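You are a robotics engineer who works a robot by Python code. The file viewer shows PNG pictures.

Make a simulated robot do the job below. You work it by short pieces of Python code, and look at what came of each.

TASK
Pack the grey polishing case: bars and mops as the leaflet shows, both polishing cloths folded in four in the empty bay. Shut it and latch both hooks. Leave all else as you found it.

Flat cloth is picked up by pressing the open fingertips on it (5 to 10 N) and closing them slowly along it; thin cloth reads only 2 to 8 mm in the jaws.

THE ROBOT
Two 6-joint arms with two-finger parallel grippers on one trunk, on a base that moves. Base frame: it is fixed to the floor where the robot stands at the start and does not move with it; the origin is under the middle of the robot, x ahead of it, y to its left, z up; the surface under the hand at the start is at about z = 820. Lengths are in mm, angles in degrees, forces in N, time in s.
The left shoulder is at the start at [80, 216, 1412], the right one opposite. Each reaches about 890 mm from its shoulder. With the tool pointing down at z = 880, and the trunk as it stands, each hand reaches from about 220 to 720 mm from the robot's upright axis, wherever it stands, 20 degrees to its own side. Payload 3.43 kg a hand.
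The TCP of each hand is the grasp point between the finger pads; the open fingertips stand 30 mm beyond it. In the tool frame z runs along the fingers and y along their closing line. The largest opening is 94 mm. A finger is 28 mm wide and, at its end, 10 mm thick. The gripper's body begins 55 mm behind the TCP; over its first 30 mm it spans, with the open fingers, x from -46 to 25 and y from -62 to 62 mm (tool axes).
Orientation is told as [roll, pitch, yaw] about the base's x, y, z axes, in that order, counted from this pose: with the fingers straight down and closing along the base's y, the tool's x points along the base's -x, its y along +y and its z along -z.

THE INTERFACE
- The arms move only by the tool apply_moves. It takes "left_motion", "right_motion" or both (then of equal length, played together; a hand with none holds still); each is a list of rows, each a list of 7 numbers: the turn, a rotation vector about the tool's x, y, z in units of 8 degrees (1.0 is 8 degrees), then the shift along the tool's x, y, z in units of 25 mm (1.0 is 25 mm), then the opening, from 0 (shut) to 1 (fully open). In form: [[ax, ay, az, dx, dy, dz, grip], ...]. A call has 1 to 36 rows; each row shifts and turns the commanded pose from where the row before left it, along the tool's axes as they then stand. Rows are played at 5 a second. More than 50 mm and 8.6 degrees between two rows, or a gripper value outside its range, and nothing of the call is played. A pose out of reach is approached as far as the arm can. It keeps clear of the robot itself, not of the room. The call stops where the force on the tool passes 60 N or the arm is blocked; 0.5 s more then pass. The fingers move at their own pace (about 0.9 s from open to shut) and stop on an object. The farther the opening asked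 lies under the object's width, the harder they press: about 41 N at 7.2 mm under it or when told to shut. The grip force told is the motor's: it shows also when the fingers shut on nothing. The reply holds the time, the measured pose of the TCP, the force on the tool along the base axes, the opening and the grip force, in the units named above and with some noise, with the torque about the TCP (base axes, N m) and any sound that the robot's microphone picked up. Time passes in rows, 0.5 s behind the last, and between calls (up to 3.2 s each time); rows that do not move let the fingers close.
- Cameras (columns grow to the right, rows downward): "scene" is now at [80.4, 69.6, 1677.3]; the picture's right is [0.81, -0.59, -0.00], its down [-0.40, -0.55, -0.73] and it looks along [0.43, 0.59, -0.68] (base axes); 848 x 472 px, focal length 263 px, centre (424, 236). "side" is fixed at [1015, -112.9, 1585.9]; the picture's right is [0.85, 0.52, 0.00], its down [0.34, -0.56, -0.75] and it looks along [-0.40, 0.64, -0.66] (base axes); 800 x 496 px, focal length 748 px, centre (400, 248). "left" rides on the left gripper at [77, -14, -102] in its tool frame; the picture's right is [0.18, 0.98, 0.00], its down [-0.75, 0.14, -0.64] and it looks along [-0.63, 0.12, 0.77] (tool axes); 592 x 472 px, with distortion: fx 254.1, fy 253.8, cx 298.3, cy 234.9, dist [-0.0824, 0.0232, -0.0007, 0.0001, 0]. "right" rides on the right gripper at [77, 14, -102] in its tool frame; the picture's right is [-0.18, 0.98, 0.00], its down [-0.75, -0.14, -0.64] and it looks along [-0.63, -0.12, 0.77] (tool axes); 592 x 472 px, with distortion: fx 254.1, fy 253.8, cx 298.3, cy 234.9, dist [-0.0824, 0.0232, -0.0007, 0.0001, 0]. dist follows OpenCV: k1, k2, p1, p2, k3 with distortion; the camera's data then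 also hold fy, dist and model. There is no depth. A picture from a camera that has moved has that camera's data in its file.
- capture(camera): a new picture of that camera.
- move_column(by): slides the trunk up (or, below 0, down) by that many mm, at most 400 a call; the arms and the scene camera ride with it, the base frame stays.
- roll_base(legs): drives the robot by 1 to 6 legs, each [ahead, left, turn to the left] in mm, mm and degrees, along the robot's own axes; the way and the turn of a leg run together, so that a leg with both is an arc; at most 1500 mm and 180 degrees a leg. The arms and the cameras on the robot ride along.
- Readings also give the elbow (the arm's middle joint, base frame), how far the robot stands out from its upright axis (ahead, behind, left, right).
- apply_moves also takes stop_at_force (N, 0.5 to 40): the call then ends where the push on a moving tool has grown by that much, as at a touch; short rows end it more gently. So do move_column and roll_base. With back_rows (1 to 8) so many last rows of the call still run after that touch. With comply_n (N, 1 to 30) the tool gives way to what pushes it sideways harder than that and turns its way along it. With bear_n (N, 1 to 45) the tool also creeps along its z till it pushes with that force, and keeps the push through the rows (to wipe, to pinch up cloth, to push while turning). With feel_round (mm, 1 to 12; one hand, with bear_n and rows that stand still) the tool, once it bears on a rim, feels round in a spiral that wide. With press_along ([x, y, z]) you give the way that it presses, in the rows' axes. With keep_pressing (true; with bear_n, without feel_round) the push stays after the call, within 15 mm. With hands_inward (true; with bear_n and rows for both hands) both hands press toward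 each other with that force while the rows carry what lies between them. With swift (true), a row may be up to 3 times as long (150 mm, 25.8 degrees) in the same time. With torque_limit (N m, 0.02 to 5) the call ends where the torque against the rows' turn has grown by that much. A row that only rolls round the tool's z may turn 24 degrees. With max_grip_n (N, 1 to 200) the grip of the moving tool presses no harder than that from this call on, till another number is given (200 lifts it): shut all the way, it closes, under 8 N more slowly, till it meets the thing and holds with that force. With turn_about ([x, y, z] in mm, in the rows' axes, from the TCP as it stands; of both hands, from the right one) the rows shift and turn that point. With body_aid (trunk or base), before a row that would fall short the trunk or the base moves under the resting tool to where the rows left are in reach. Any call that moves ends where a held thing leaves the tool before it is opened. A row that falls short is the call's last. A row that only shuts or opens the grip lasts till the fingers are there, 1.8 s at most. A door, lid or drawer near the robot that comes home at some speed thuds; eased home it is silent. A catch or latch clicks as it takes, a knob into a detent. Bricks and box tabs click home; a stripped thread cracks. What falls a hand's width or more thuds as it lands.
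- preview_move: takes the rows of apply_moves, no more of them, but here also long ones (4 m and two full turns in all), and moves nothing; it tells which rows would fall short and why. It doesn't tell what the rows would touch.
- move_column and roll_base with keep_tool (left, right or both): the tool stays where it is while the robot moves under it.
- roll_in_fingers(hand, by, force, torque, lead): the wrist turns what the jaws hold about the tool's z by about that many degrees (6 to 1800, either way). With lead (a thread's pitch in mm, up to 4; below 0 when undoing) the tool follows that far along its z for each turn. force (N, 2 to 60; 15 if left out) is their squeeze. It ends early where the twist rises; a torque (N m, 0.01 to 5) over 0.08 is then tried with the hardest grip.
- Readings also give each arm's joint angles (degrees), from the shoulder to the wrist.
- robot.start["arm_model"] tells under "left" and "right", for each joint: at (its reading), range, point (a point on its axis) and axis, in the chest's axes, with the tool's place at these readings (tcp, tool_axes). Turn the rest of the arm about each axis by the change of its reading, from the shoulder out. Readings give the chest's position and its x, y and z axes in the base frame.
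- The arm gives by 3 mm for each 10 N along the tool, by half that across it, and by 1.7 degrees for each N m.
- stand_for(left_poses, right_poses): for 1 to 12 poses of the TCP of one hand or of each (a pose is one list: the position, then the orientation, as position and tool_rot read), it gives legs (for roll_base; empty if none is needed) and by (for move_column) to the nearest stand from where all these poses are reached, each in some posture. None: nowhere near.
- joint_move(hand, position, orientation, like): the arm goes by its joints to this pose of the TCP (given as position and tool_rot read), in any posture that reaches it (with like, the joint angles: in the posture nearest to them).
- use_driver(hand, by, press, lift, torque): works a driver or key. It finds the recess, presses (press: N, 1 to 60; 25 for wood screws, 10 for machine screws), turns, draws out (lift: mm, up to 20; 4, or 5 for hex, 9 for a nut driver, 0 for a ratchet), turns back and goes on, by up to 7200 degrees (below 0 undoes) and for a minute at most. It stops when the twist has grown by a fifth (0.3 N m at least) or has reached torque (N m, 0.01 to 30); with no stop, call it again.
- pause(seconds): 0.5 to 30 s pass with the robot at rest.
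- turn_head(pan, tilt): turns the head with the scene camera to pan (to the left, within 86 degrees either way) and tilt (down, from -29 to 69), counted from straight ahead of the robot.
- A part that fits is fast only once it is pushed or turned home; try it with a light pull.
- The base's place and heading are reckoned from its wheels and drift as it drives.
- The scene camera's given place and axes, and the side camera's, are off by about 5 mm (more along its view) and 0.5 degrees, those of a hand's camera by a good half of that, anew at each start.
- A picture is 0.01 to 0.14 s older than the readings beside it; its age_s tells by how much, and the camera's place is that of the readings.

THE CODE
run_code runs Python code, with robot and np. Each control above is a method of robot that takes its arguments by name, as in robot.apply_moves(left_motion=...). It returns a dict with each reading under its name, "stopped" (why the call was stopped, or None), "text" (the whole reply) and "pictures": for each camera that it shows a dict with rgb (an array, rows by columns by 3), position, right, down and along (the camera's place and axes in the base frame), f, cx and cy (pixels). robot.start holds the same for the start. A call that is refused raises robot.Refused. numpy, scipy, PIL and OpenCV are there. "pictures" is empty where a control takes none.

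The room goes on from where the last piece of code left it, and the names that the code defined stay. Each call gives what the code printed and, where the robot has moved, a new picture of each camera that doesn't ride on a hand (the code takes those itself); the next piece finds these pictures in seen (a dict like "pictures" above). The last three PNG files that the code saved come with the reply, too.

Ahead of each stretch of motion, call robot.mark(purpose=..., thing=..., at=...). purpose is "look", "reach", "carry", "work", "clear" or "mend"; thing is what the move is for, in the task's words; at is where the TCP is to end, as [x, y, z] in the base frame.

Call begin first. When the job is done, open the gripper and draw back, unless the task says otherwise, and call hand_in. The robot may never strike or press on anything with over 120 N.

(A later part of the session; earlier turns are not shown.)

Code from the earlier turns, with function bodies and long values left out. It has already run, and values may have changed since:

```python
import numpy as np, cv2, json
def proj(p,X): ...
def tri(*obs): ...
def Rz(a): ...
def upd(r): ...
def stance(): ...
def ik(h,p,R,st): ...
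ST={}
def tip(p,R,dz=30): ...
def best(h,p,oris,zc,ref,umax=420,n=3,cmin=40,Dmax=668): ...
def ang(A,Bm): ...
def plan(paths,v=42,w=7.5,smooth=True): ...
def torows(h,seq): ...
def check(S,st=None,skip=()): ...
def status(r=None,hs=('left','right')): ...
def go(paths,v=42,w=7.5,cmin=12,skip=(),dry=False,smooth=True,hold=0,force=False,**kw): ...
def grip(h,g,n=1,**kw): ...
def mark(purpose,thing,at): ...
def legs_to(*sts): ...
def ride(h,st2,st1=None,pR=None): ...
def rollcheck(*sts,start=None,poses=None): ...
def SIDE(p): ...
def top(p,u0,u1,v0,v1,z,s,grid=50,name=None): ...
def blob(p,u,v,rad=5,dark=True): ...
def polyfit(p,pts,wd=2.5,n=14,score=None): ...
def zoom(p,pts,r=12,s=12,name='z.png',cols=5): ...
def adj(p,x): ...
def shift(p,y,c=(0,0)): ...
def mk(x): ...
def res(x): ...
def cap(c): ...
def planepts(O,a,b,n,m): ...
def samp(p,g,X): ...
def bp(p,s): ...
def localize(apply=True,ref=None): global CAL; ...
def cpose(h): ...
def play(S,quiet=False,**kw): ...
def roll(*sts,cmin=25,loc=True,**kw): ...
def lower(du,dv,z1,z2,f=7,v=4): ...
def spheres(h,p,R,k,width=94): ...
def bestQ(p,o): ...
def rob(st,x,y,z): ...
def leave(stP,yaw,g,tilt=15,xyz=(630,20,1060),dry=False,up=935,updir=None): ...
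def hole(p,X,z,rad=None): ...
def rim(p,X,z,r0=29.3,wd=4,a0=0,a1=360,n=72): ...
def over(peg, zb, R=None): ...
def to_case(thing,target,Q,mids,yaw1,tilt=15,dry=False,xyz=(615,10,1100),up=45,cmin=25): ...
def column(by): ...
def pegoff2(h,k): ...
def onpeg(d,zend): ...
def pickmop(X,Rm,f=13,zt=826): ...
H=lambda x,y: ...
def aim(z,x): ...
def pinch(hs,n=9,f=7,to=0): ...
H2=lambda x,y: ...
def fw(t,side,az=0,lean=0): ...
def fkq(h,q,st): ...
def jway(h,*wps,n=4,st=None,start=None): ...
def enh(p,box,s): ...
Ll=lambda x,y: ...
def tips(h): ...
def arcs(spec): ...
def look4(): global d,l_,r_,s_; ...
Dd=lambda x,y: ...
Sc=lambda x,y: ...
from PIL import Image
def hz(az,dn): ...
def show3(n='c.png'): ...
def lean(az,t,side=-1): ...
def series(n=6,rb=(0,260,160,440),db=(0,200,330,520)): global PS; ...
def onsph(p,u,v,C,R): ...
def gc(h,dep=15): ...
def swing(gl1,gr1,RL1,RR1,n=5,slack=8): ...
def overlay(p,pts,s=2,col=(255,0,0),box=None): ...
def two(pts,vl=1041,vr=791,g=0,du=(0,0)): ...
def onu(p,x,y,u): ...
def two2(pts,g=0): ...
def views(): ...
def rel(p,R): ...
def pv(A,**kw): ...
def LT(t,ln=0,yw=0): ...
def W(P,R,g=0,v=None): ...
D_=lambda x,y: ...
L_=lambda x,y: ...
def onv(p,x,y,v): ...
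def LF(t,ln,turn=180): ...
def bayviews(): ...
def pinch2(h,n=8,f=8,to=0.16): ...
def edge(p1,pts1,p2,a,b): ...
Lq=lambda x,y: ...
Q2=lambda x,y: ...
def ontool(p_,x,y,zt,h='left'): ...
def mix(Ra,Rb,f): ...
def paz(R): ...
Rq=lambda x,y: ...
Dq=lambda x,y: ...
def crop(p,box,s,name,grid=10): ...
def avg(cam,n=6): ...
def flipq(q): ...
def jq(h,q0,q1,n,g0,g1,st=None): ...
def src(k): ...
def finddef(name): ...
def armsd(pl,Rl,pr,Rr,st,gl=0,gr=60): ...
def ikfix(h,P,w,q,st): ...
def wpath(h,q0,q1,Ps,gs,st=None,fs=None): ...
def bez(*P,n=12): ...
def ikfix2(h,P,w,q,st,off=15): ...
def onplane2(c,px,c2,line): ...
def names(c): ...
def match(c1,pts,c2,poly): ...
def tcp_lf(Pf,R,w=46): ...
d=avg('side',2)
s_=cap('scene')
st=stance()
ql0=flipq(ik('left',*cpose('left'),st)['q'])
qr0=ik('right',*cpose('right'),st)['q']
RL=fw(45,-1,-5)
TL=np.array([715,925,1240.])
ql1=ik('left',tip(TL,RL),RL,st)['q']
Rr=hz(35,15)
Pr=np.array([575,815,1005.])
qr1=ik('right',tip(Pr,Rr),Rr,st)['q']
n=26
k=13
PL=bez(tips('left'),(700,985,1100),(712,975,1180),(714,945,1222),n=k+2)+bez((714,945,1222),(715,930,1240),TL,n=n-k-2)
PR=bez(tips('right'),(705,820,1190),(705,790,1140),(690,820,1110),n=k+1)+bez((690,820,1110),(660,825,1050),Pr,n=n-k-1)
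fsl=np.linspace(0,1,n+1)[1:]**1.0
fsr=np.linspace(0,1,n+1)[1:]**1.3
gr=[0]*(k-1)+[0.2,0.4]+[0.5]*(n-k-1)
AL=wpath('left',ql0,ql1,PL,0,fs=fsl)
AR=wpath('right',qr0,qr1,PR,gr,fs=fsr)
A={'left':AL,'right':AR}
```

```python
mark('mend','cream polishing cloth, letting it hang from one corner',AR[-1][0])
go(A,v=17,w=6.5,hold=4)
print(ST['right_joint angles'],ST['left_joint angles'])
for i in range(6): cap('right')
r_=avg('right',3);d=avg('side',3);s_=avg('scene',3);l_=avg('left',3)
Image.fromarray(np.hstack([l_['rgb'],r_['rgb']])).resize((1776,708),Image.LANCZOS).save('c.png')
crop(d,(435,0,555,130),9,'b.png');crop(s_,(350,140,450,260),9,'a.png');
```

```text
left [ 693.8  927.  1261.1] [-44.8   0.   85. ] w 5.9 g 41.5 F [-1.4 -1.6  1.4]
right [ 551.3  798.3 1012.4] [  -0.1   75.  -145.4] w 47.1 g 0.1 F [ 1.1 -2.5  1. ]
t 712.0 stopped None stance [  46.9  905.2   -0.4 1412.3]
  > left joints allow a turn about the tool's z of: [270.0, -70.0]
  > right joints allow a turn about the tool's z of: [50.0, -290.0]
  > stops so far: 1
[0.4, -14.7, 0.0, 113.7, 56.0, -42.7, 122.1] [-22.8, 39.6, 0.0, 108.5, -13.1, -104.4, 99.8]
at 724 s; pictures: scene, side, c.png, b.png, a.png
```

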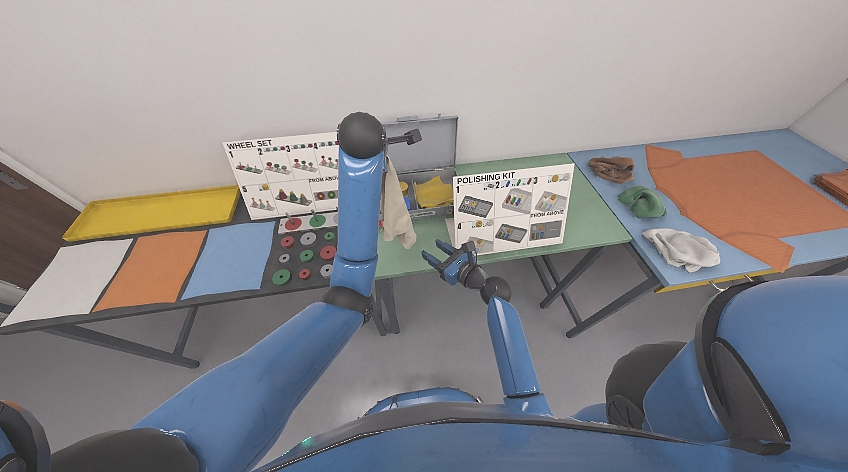

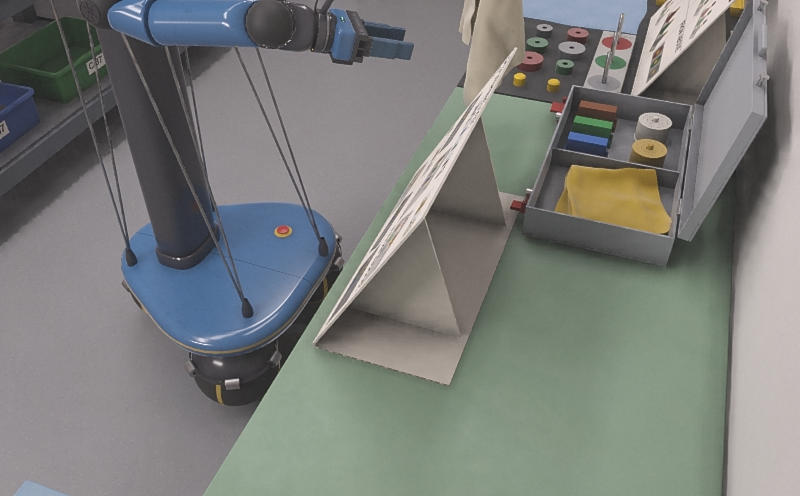

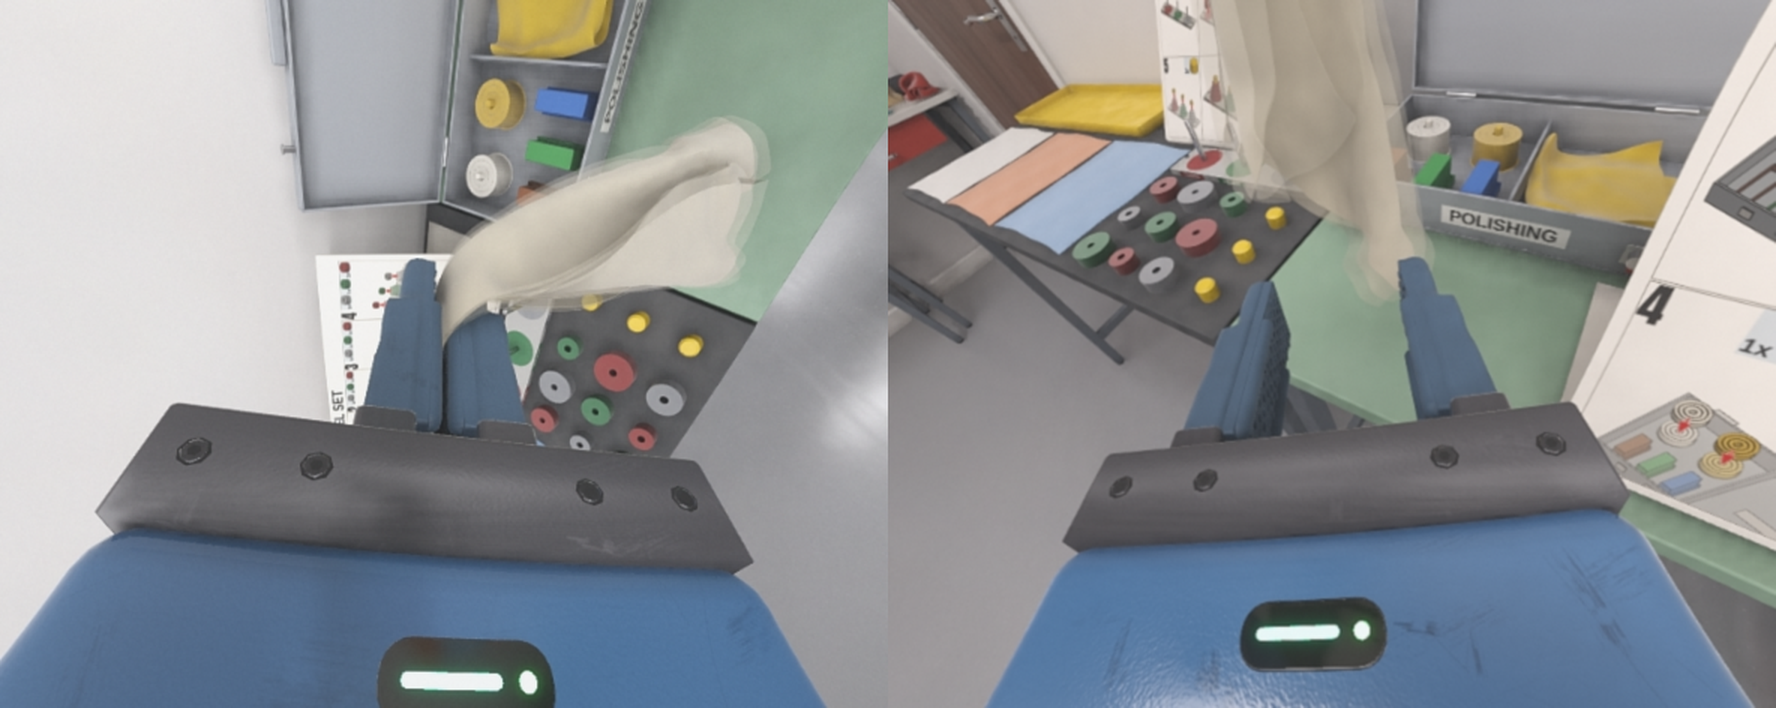

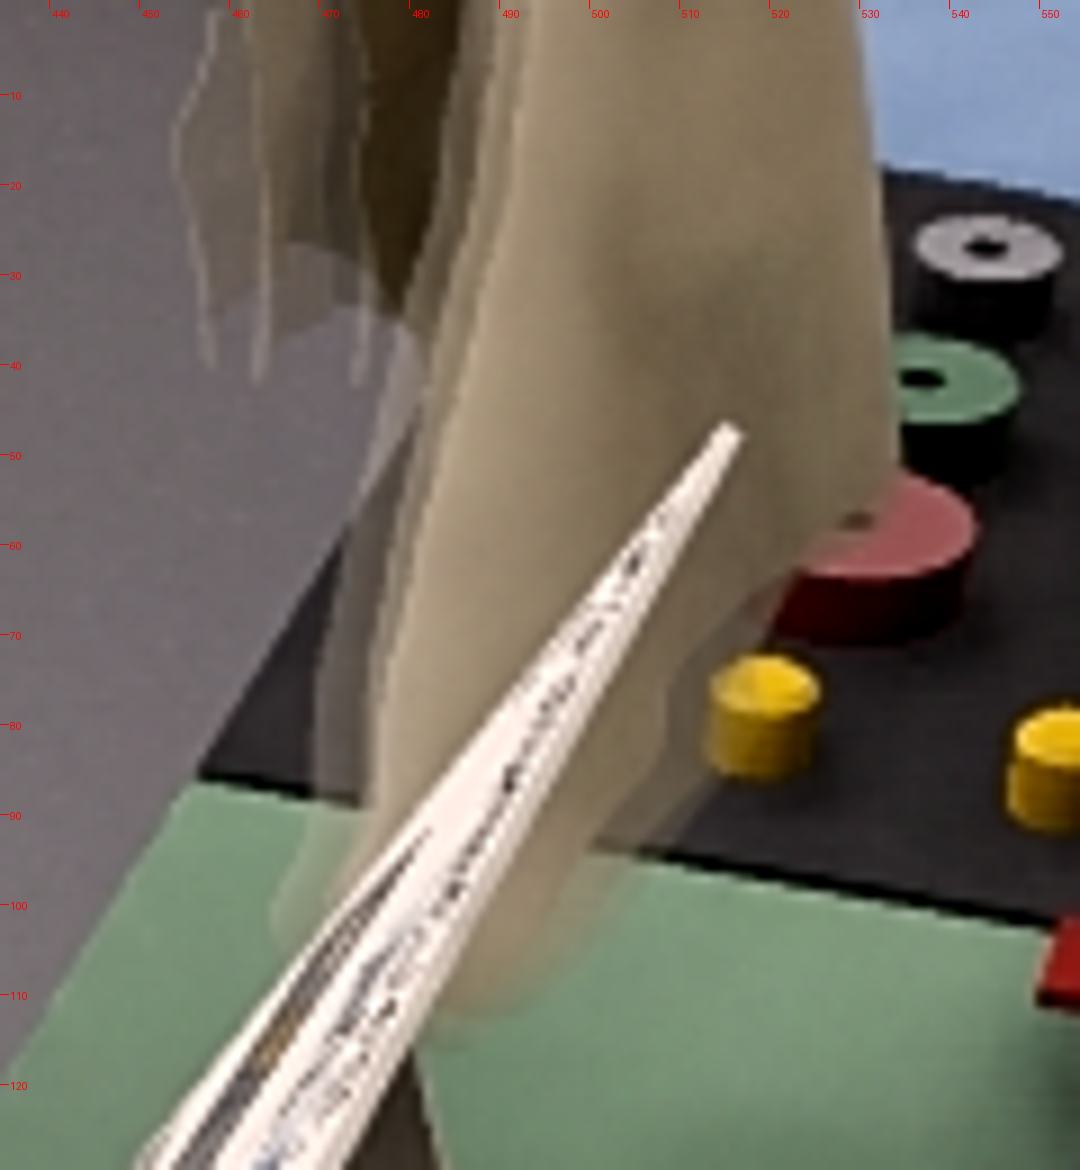

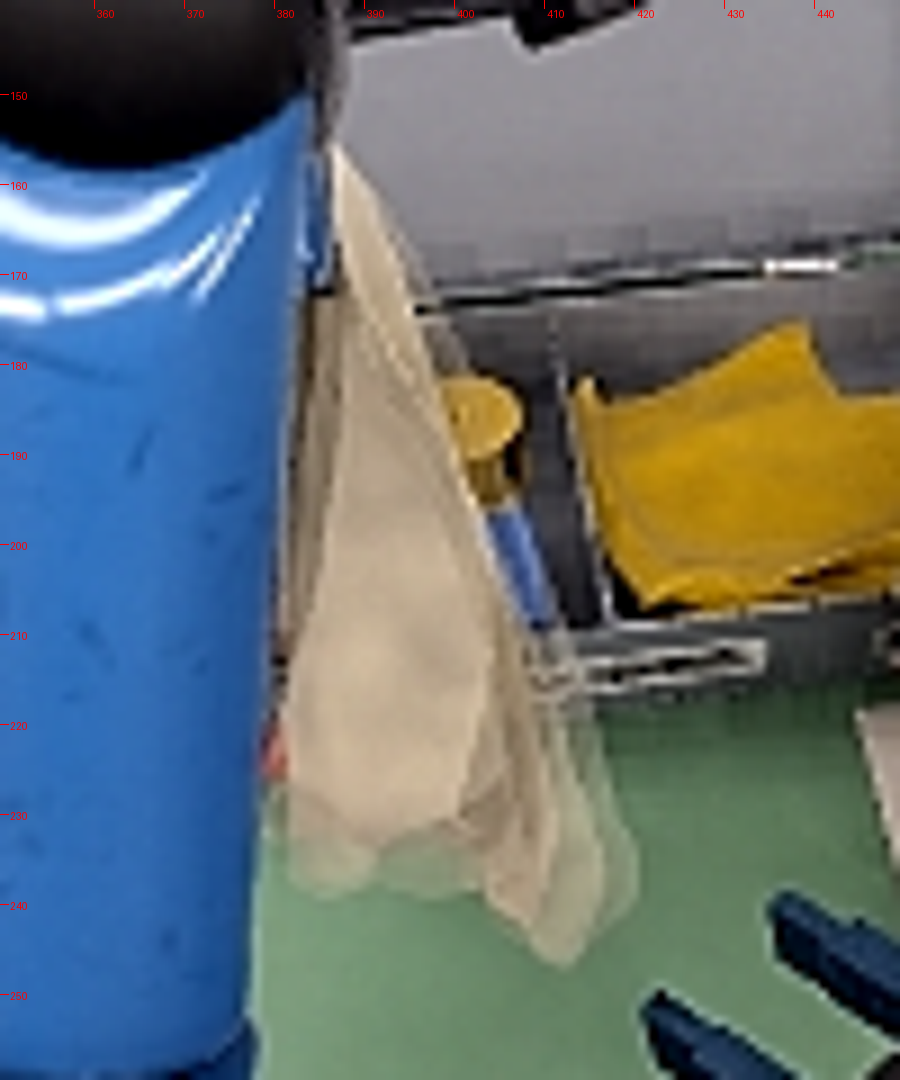

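```python
r=upd(robot.pause(seconds=6))
look4()
crop(r_,(170,0,390,220),5,'c.png');crop(d,(435,0,555,130),9,'b.png');crop(l_,(270,60,530,260),5,'a.png');
```

```text
at 734 s; pictures: scene, side, c.png, b.png, a.png
```

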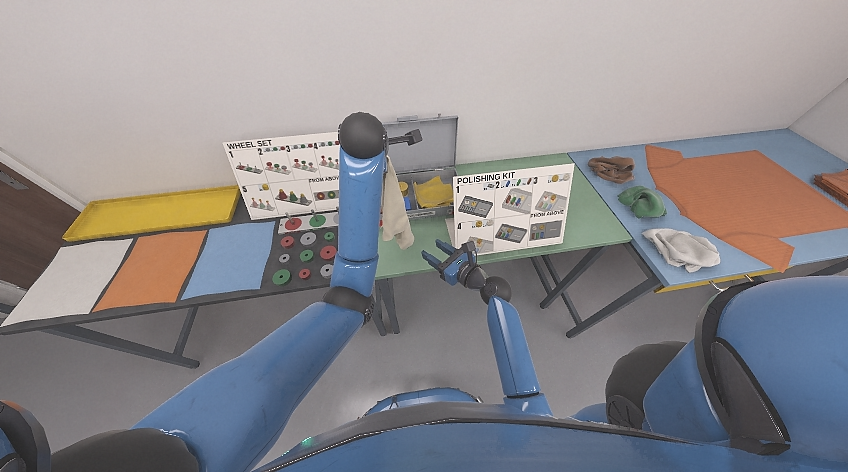

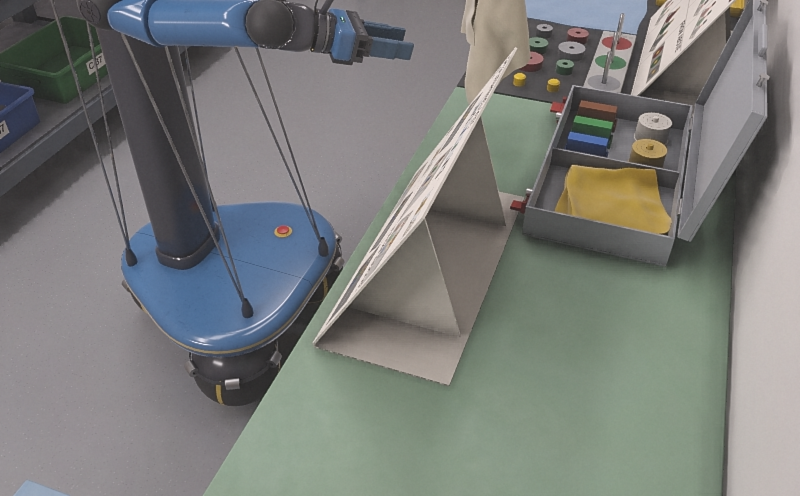

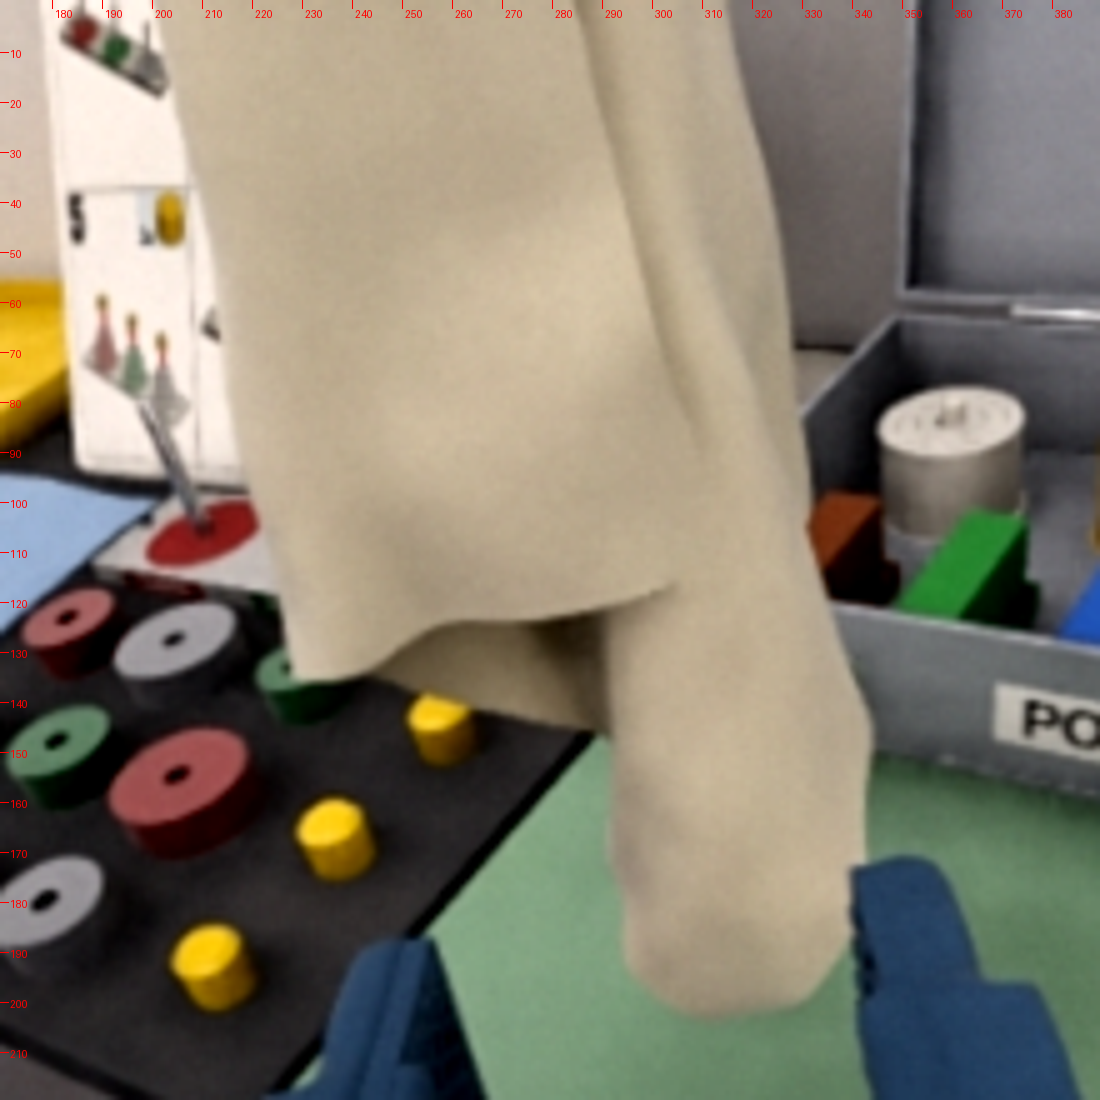

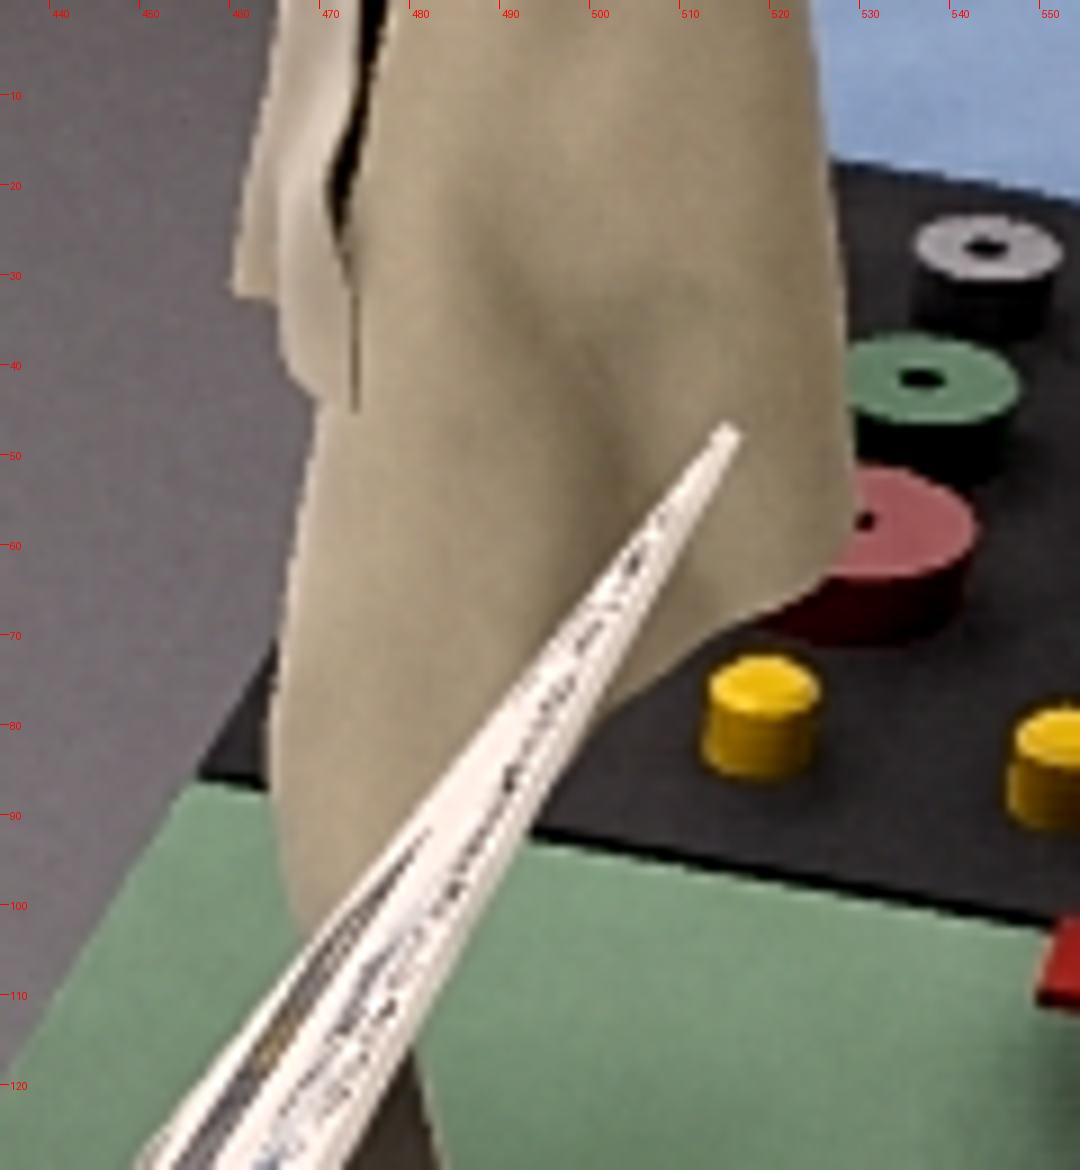

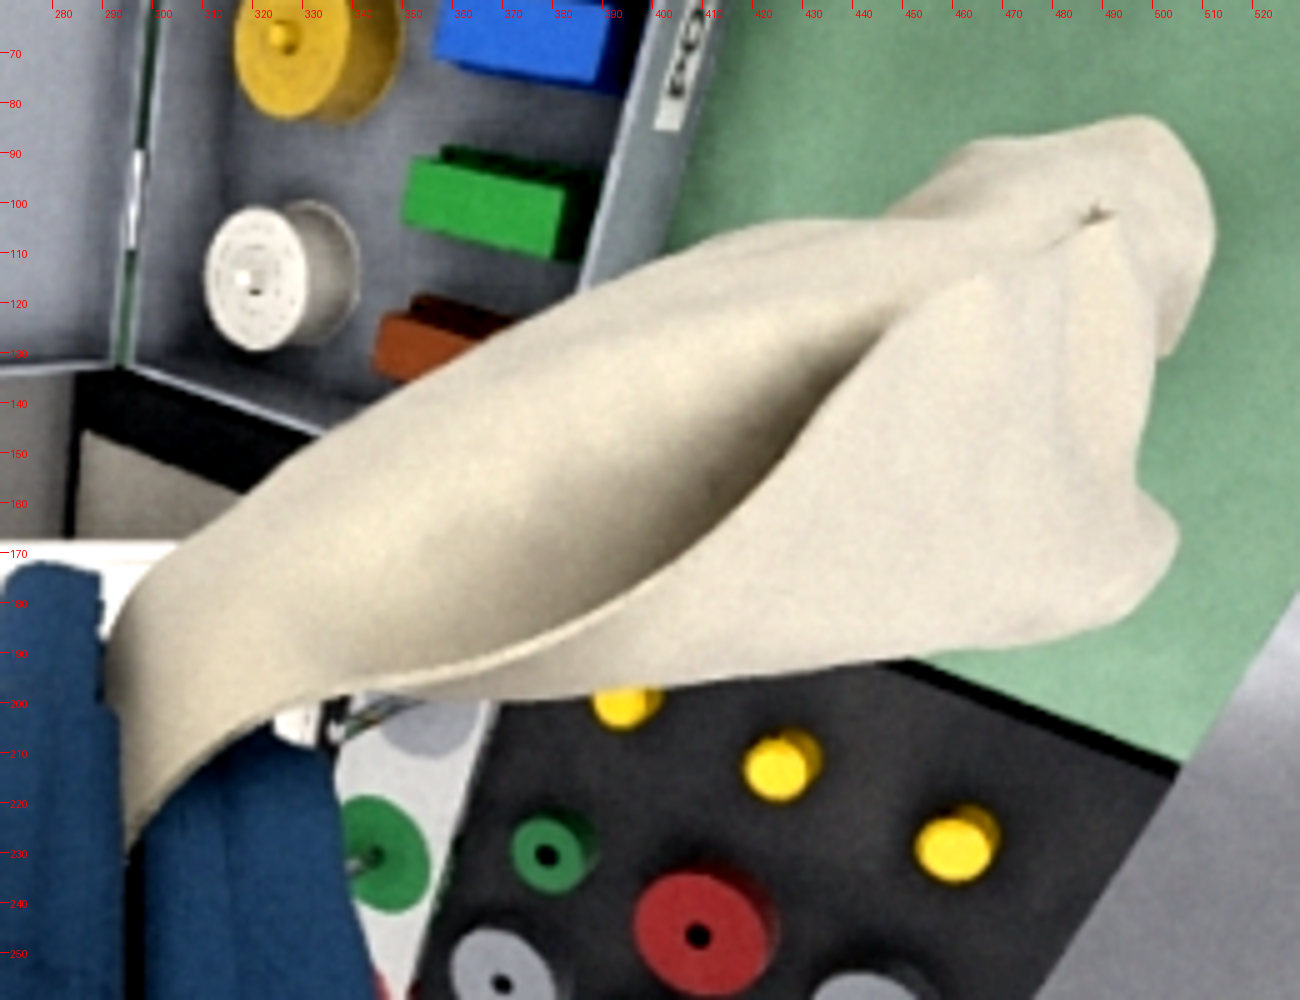

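```python
r_=avg('right',3);d=avg('side',3);l_=avg('left',3)
def enh(p,box,s,name,lo=0.35,hi=0.95):
    q=dict(p);a=p['rgb'].astype(float)/255;x0,y0,x1,y1=box
    a=np.clip((a-lo)/(hi-lo),0,1);q['rgb']=(a*255).astype(np.uint8);crop(q,box,s,name)
enh(r_,(210,0,360,210),6,'c.png',0.45,0.85);enh(d,(450,0,500,70),16,'b.png',0.2,0.85);enh(l_,(400,70,530,200),9,'a.png',0.6,0.97)
G=gc('left')
for nm,a,b in [('A',(r_,307,116),(d,474,45)),('A2',(r_,307,116),(l_,492,103)),('A3',(d,474,45),(l_,492,103)),('bulge',(r_,228,135),(d,460.5,32)),('bulge2',(r_,228,135),(l_,505,167))]:
    X=tri(a,b);print(nm,X,np.linalg.norm(X[0]-G))
```

```text
A (array([678.9, 874.2, 991.5]), [4.032869036681221, 4.032869036681276]) 265.42186195788975
A2 (array([678.6, 870.3, 988.7]), [1.9803081590158729, 1.980308159015897]) 269.03243818075345
A3 (array([680. , 868.9, 998.1]), [1.6942157612597957, 1.6942157612598654]) 260.0461687373984
bulge (array([636.2, 940.9, 982.6]), [0.29426927875284203, 0.29426927875272096]) 276.97796916712866
bulge2 (array([633.9, 928.8, 987.7]), [5.125429759736448, 5.125429759736278]) 272.1712888110627
at 734 s; pictures: c.png, b.png, a.png
```

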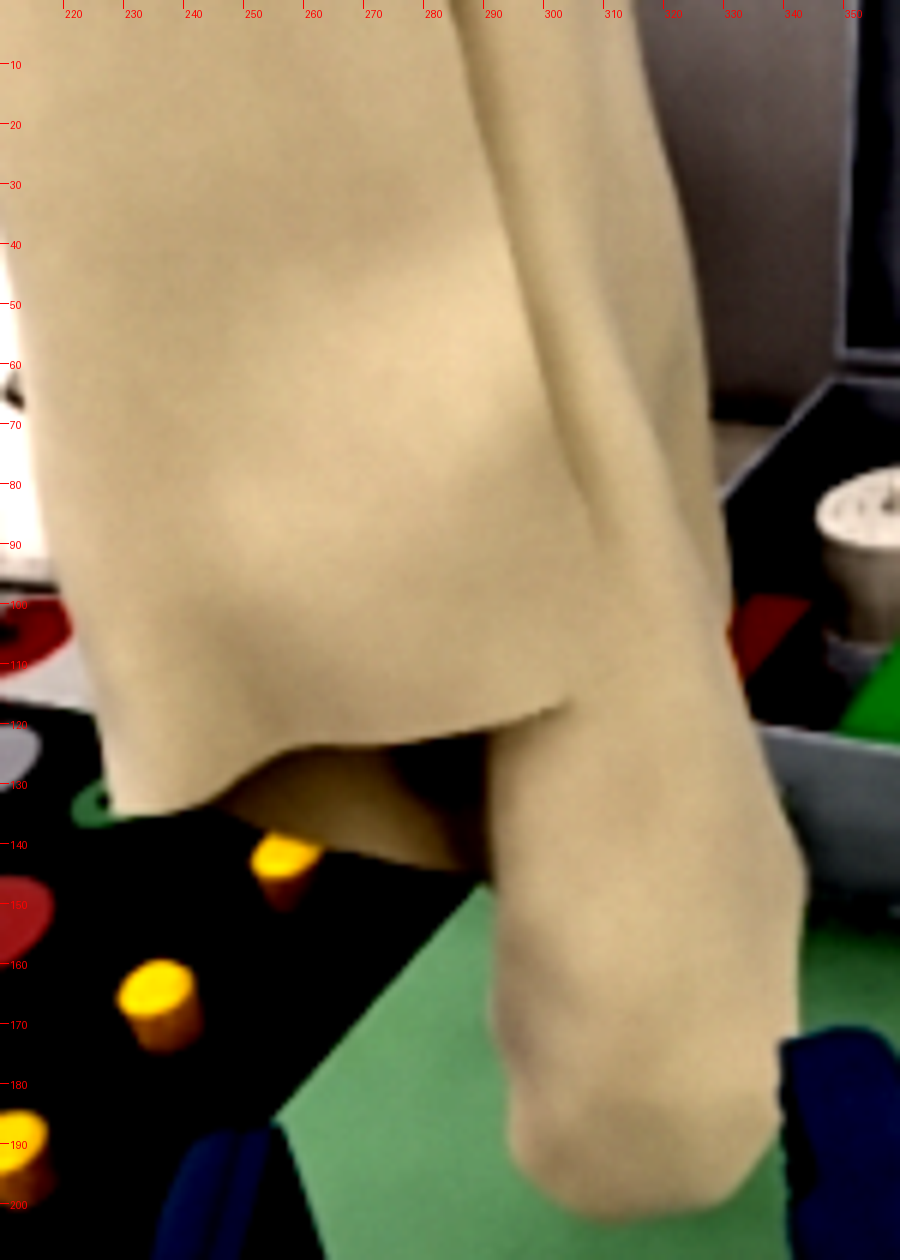

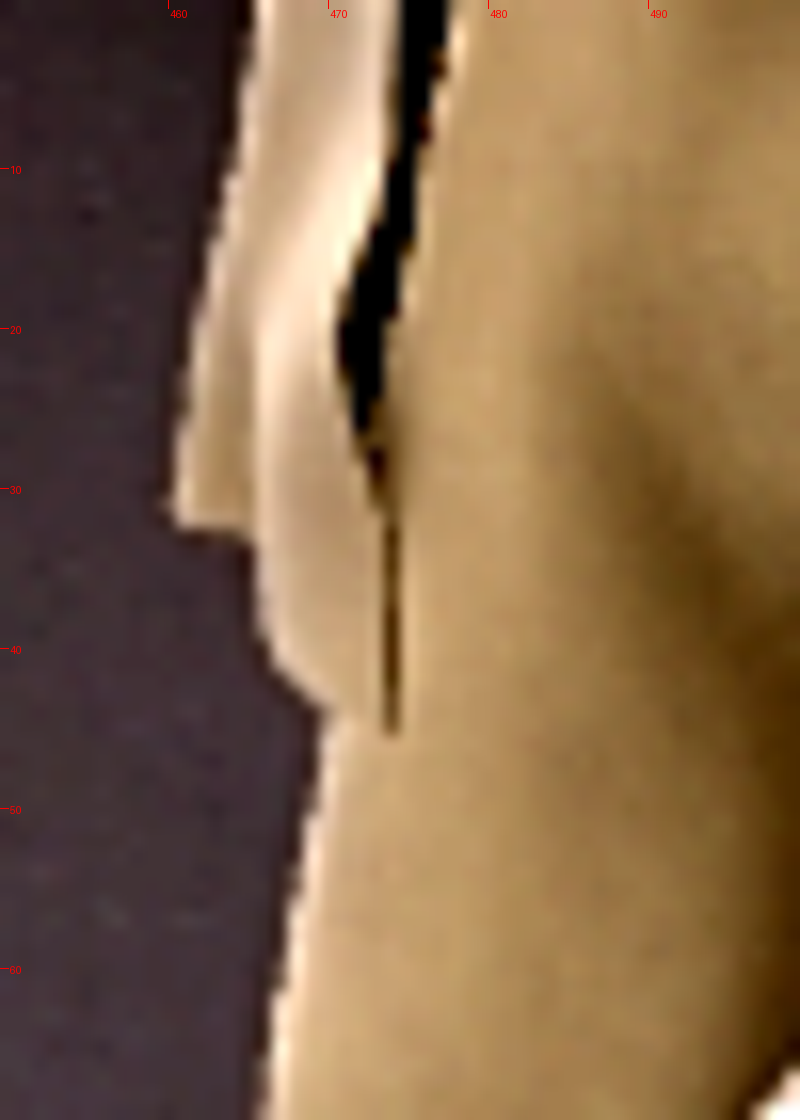

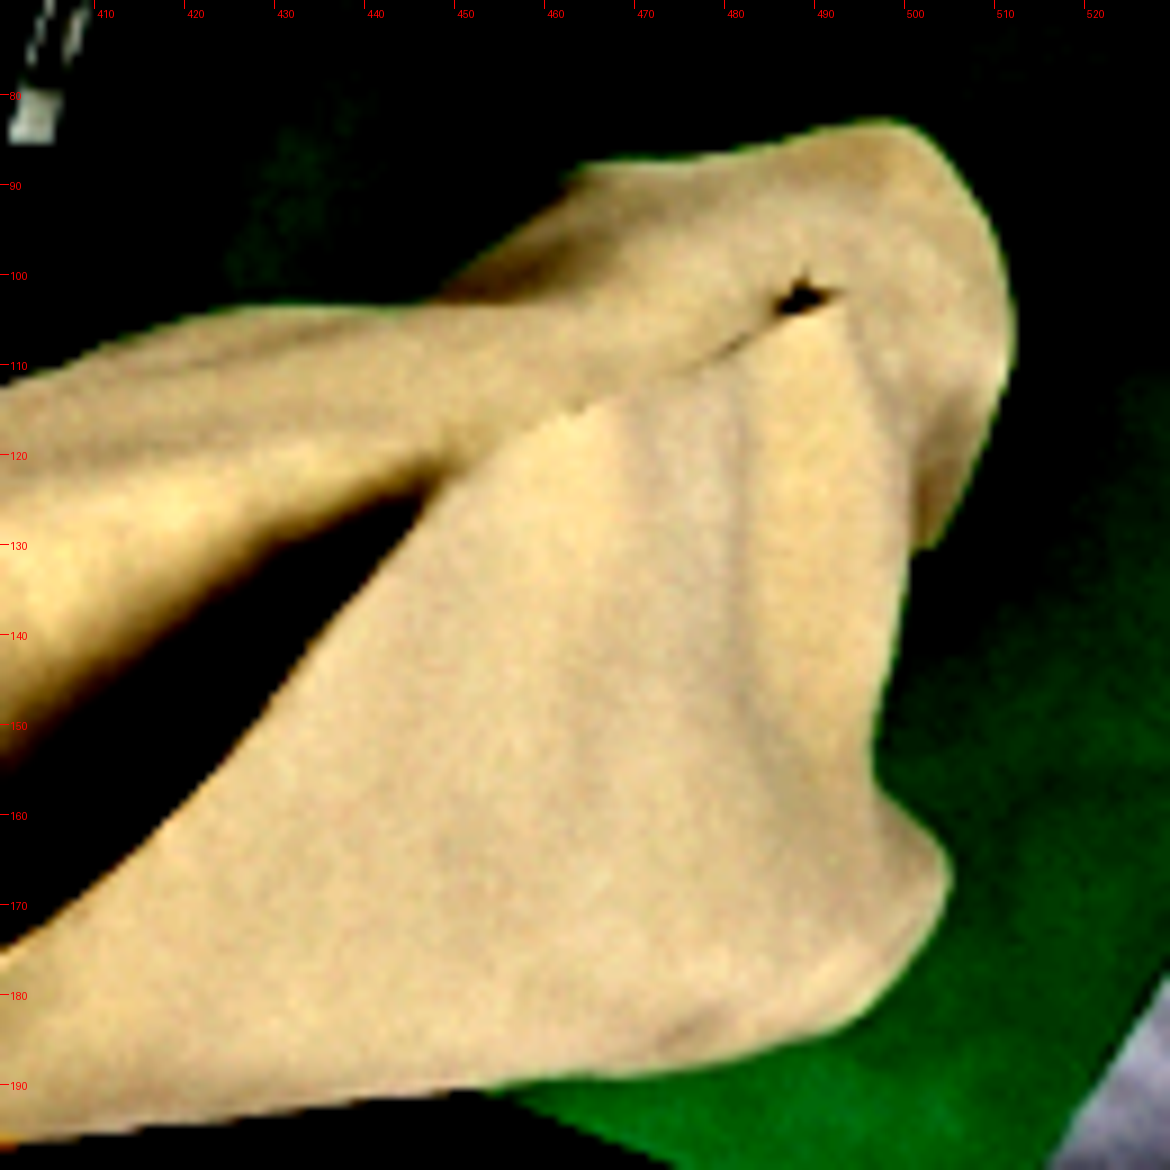

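```python
print(finddef('match')[-1][1])
edgeL=[(295,230),(310,212),(330,198),(360,193),(380,186),(400,175),(415,163),(430,144),(440,132),(449,121),(464,115),(478,109),(491,103)]
for pt in [(284,0),(288,20),(293,42),(299,65),(305,81),(310,95)]:
    print(pt,match(r_,[pt],l_,edgeL))
for pt in [(474.3,0),(473.7,10),(470.7,19),(473,29),(473.6,44)]:
    print('side',pt,match(d,[pt],l_,edgeL))
s_=avg('scene',4);enh(s_,(370,140,430,255),10,'a.png',0.3,0.9)
```

```text
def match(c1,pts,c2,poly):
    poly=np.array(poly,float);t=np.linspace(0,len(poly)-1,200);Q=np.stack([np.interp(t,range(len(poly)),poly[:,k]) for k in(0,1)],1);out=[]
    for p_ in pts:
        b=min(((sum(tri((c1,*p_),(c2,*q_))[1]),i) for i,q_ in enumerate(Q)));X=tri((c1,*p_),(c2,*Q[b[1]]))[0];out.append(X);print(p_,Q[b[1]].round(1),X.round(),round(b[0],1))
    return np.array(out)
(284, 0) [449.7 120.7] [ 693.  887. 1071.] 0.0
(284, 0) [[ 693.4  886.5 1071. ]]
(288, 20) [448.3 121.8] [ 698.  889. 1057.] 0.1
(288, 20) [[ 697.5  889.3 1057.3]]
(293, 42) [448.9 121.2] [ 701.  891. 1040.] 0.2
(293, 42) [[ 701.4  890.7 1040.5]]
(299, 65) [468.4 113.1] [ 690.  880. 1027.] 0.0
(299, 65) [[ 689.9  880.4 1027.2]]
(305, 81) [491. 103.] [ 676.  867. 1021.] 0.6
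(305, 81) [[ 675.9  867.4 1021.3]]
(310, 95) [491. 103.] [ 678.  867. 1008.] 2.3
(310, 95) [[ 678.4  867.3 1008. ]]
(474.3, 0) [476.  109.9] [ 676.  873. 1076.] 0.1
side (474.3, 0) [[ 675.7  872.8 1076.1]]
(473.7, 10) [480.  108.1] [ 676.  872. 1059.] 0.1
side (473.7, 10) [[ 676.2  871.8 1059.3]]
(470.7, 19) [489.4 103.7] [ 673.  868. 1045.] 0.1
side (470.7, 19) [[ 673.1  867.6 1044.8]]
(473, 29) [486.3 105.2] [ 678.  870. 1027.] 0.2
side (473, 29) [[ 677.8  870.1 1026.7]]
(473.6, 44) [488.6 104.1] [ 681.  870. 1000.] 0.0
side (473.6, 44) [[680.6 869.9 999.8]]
at 734 s; pictures: a.png
```

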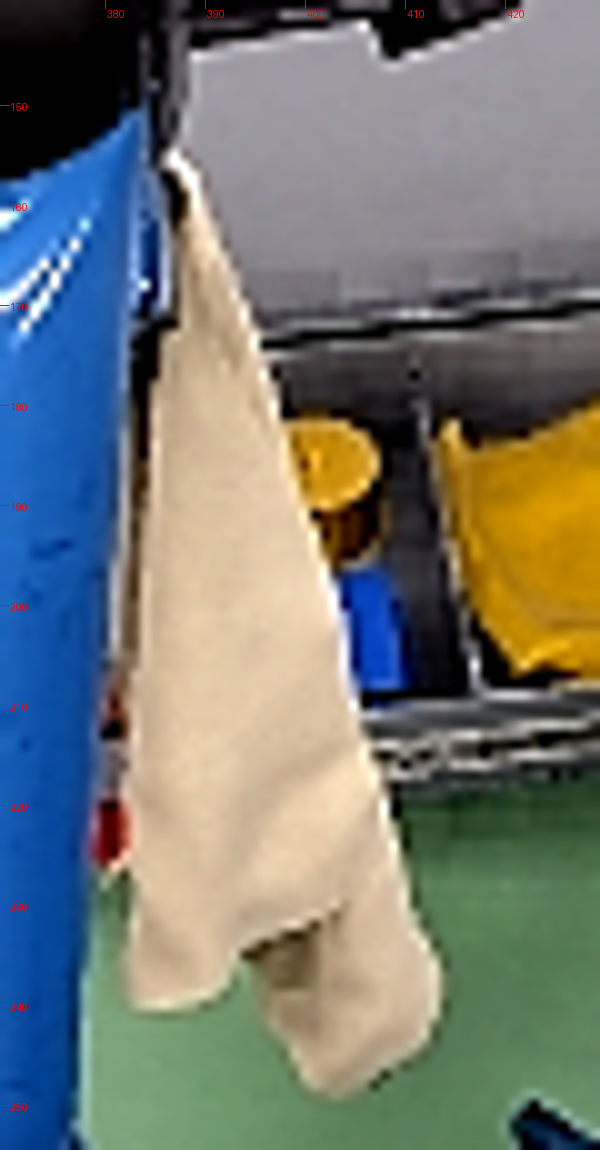

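```python
st=stance()
RL=fw(48,-1,-75);TL=np.array([725,935,1240.]);G0=gc('left');G1=TL-RL[:,2]*15
mv=lambda X:G1+Rz(-70)@(np.array(X,float)-G0)
print('A',mv((679,871,992)),'bulge',mv((636,938,985)),'edge',mv((685,880,1070)))
Rr=hz(50,8);Pr=mv((683,876,1040))-Rr[:,2]*95
n=12
A=arcs({'left':(bez(tips('left'),TL,n=n),RL,0),'right':(bez(tips('right'),Pr,n=n),Rr,0.4)})
go(A,dry=True,v=14,w=5);t_=pv(A,v=14,w=5);print(t_,Pr,ik('left',A['left'][-1][0],RL,st)['q'],ik('right',A['right'][-1][0],Rr,st)['q'])
assert 'every row' in t_
mark('reach','cream polishing cloth (second corner)',A['right'][-1][0])
go(A,v=14,w=5,hold=4)
r=upd(robot.pause(seconds=3))
look4()
crop(r_,(150,0,400,260),4,'c.png');crop(d,(425,0,555,130),8,'b.png');crop(l_,(270,60,530,260),5,'a.png');
```

```text
A [661.8 950.9 991.4] bulge [ 710.1 1014.2  984.4] edge [ 672.3  948.3 1069.4]
check {'left': {'rows': 17, 'clear': (262, 'leaflet', 0), 'D': 552, 'bad': []}, 'right': {'rows': 17, 'clear': (141, 'leaflet', 0), 'D': 467, 'bad': []}, 'arms': 200}
every row is in reach [ 607.4  876.8 1052.7] [  -1.3   49.1    0.    85.    48.5 -108.2   43.6] [ -2.   -3.4   0.  106.7  68.8 -52.5 113.6]
left [ 719.7  957.3 1259.8] [-48.2   0.1  14.9] w 5.9 g 42.0 F [ 1.3 -0.6  0.7]
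right [ 587.8  854.1 1056.5] [   0.3   81.6 -130. ] w 38.0 g 0.1 F [ 1.  -1.   0.3]
t 738.2 stopped None stance [  47.   905.2   -0.4 1412.3]
  > left joints allow a turn about the tool's z of: [210.0, -120.0]
  > right joints allow a turn about the tool's z of: [60.0, -280.0]
  > stops so far: 1
at 745 s; pictures: scene, side, c.png, b.png, a.png
```

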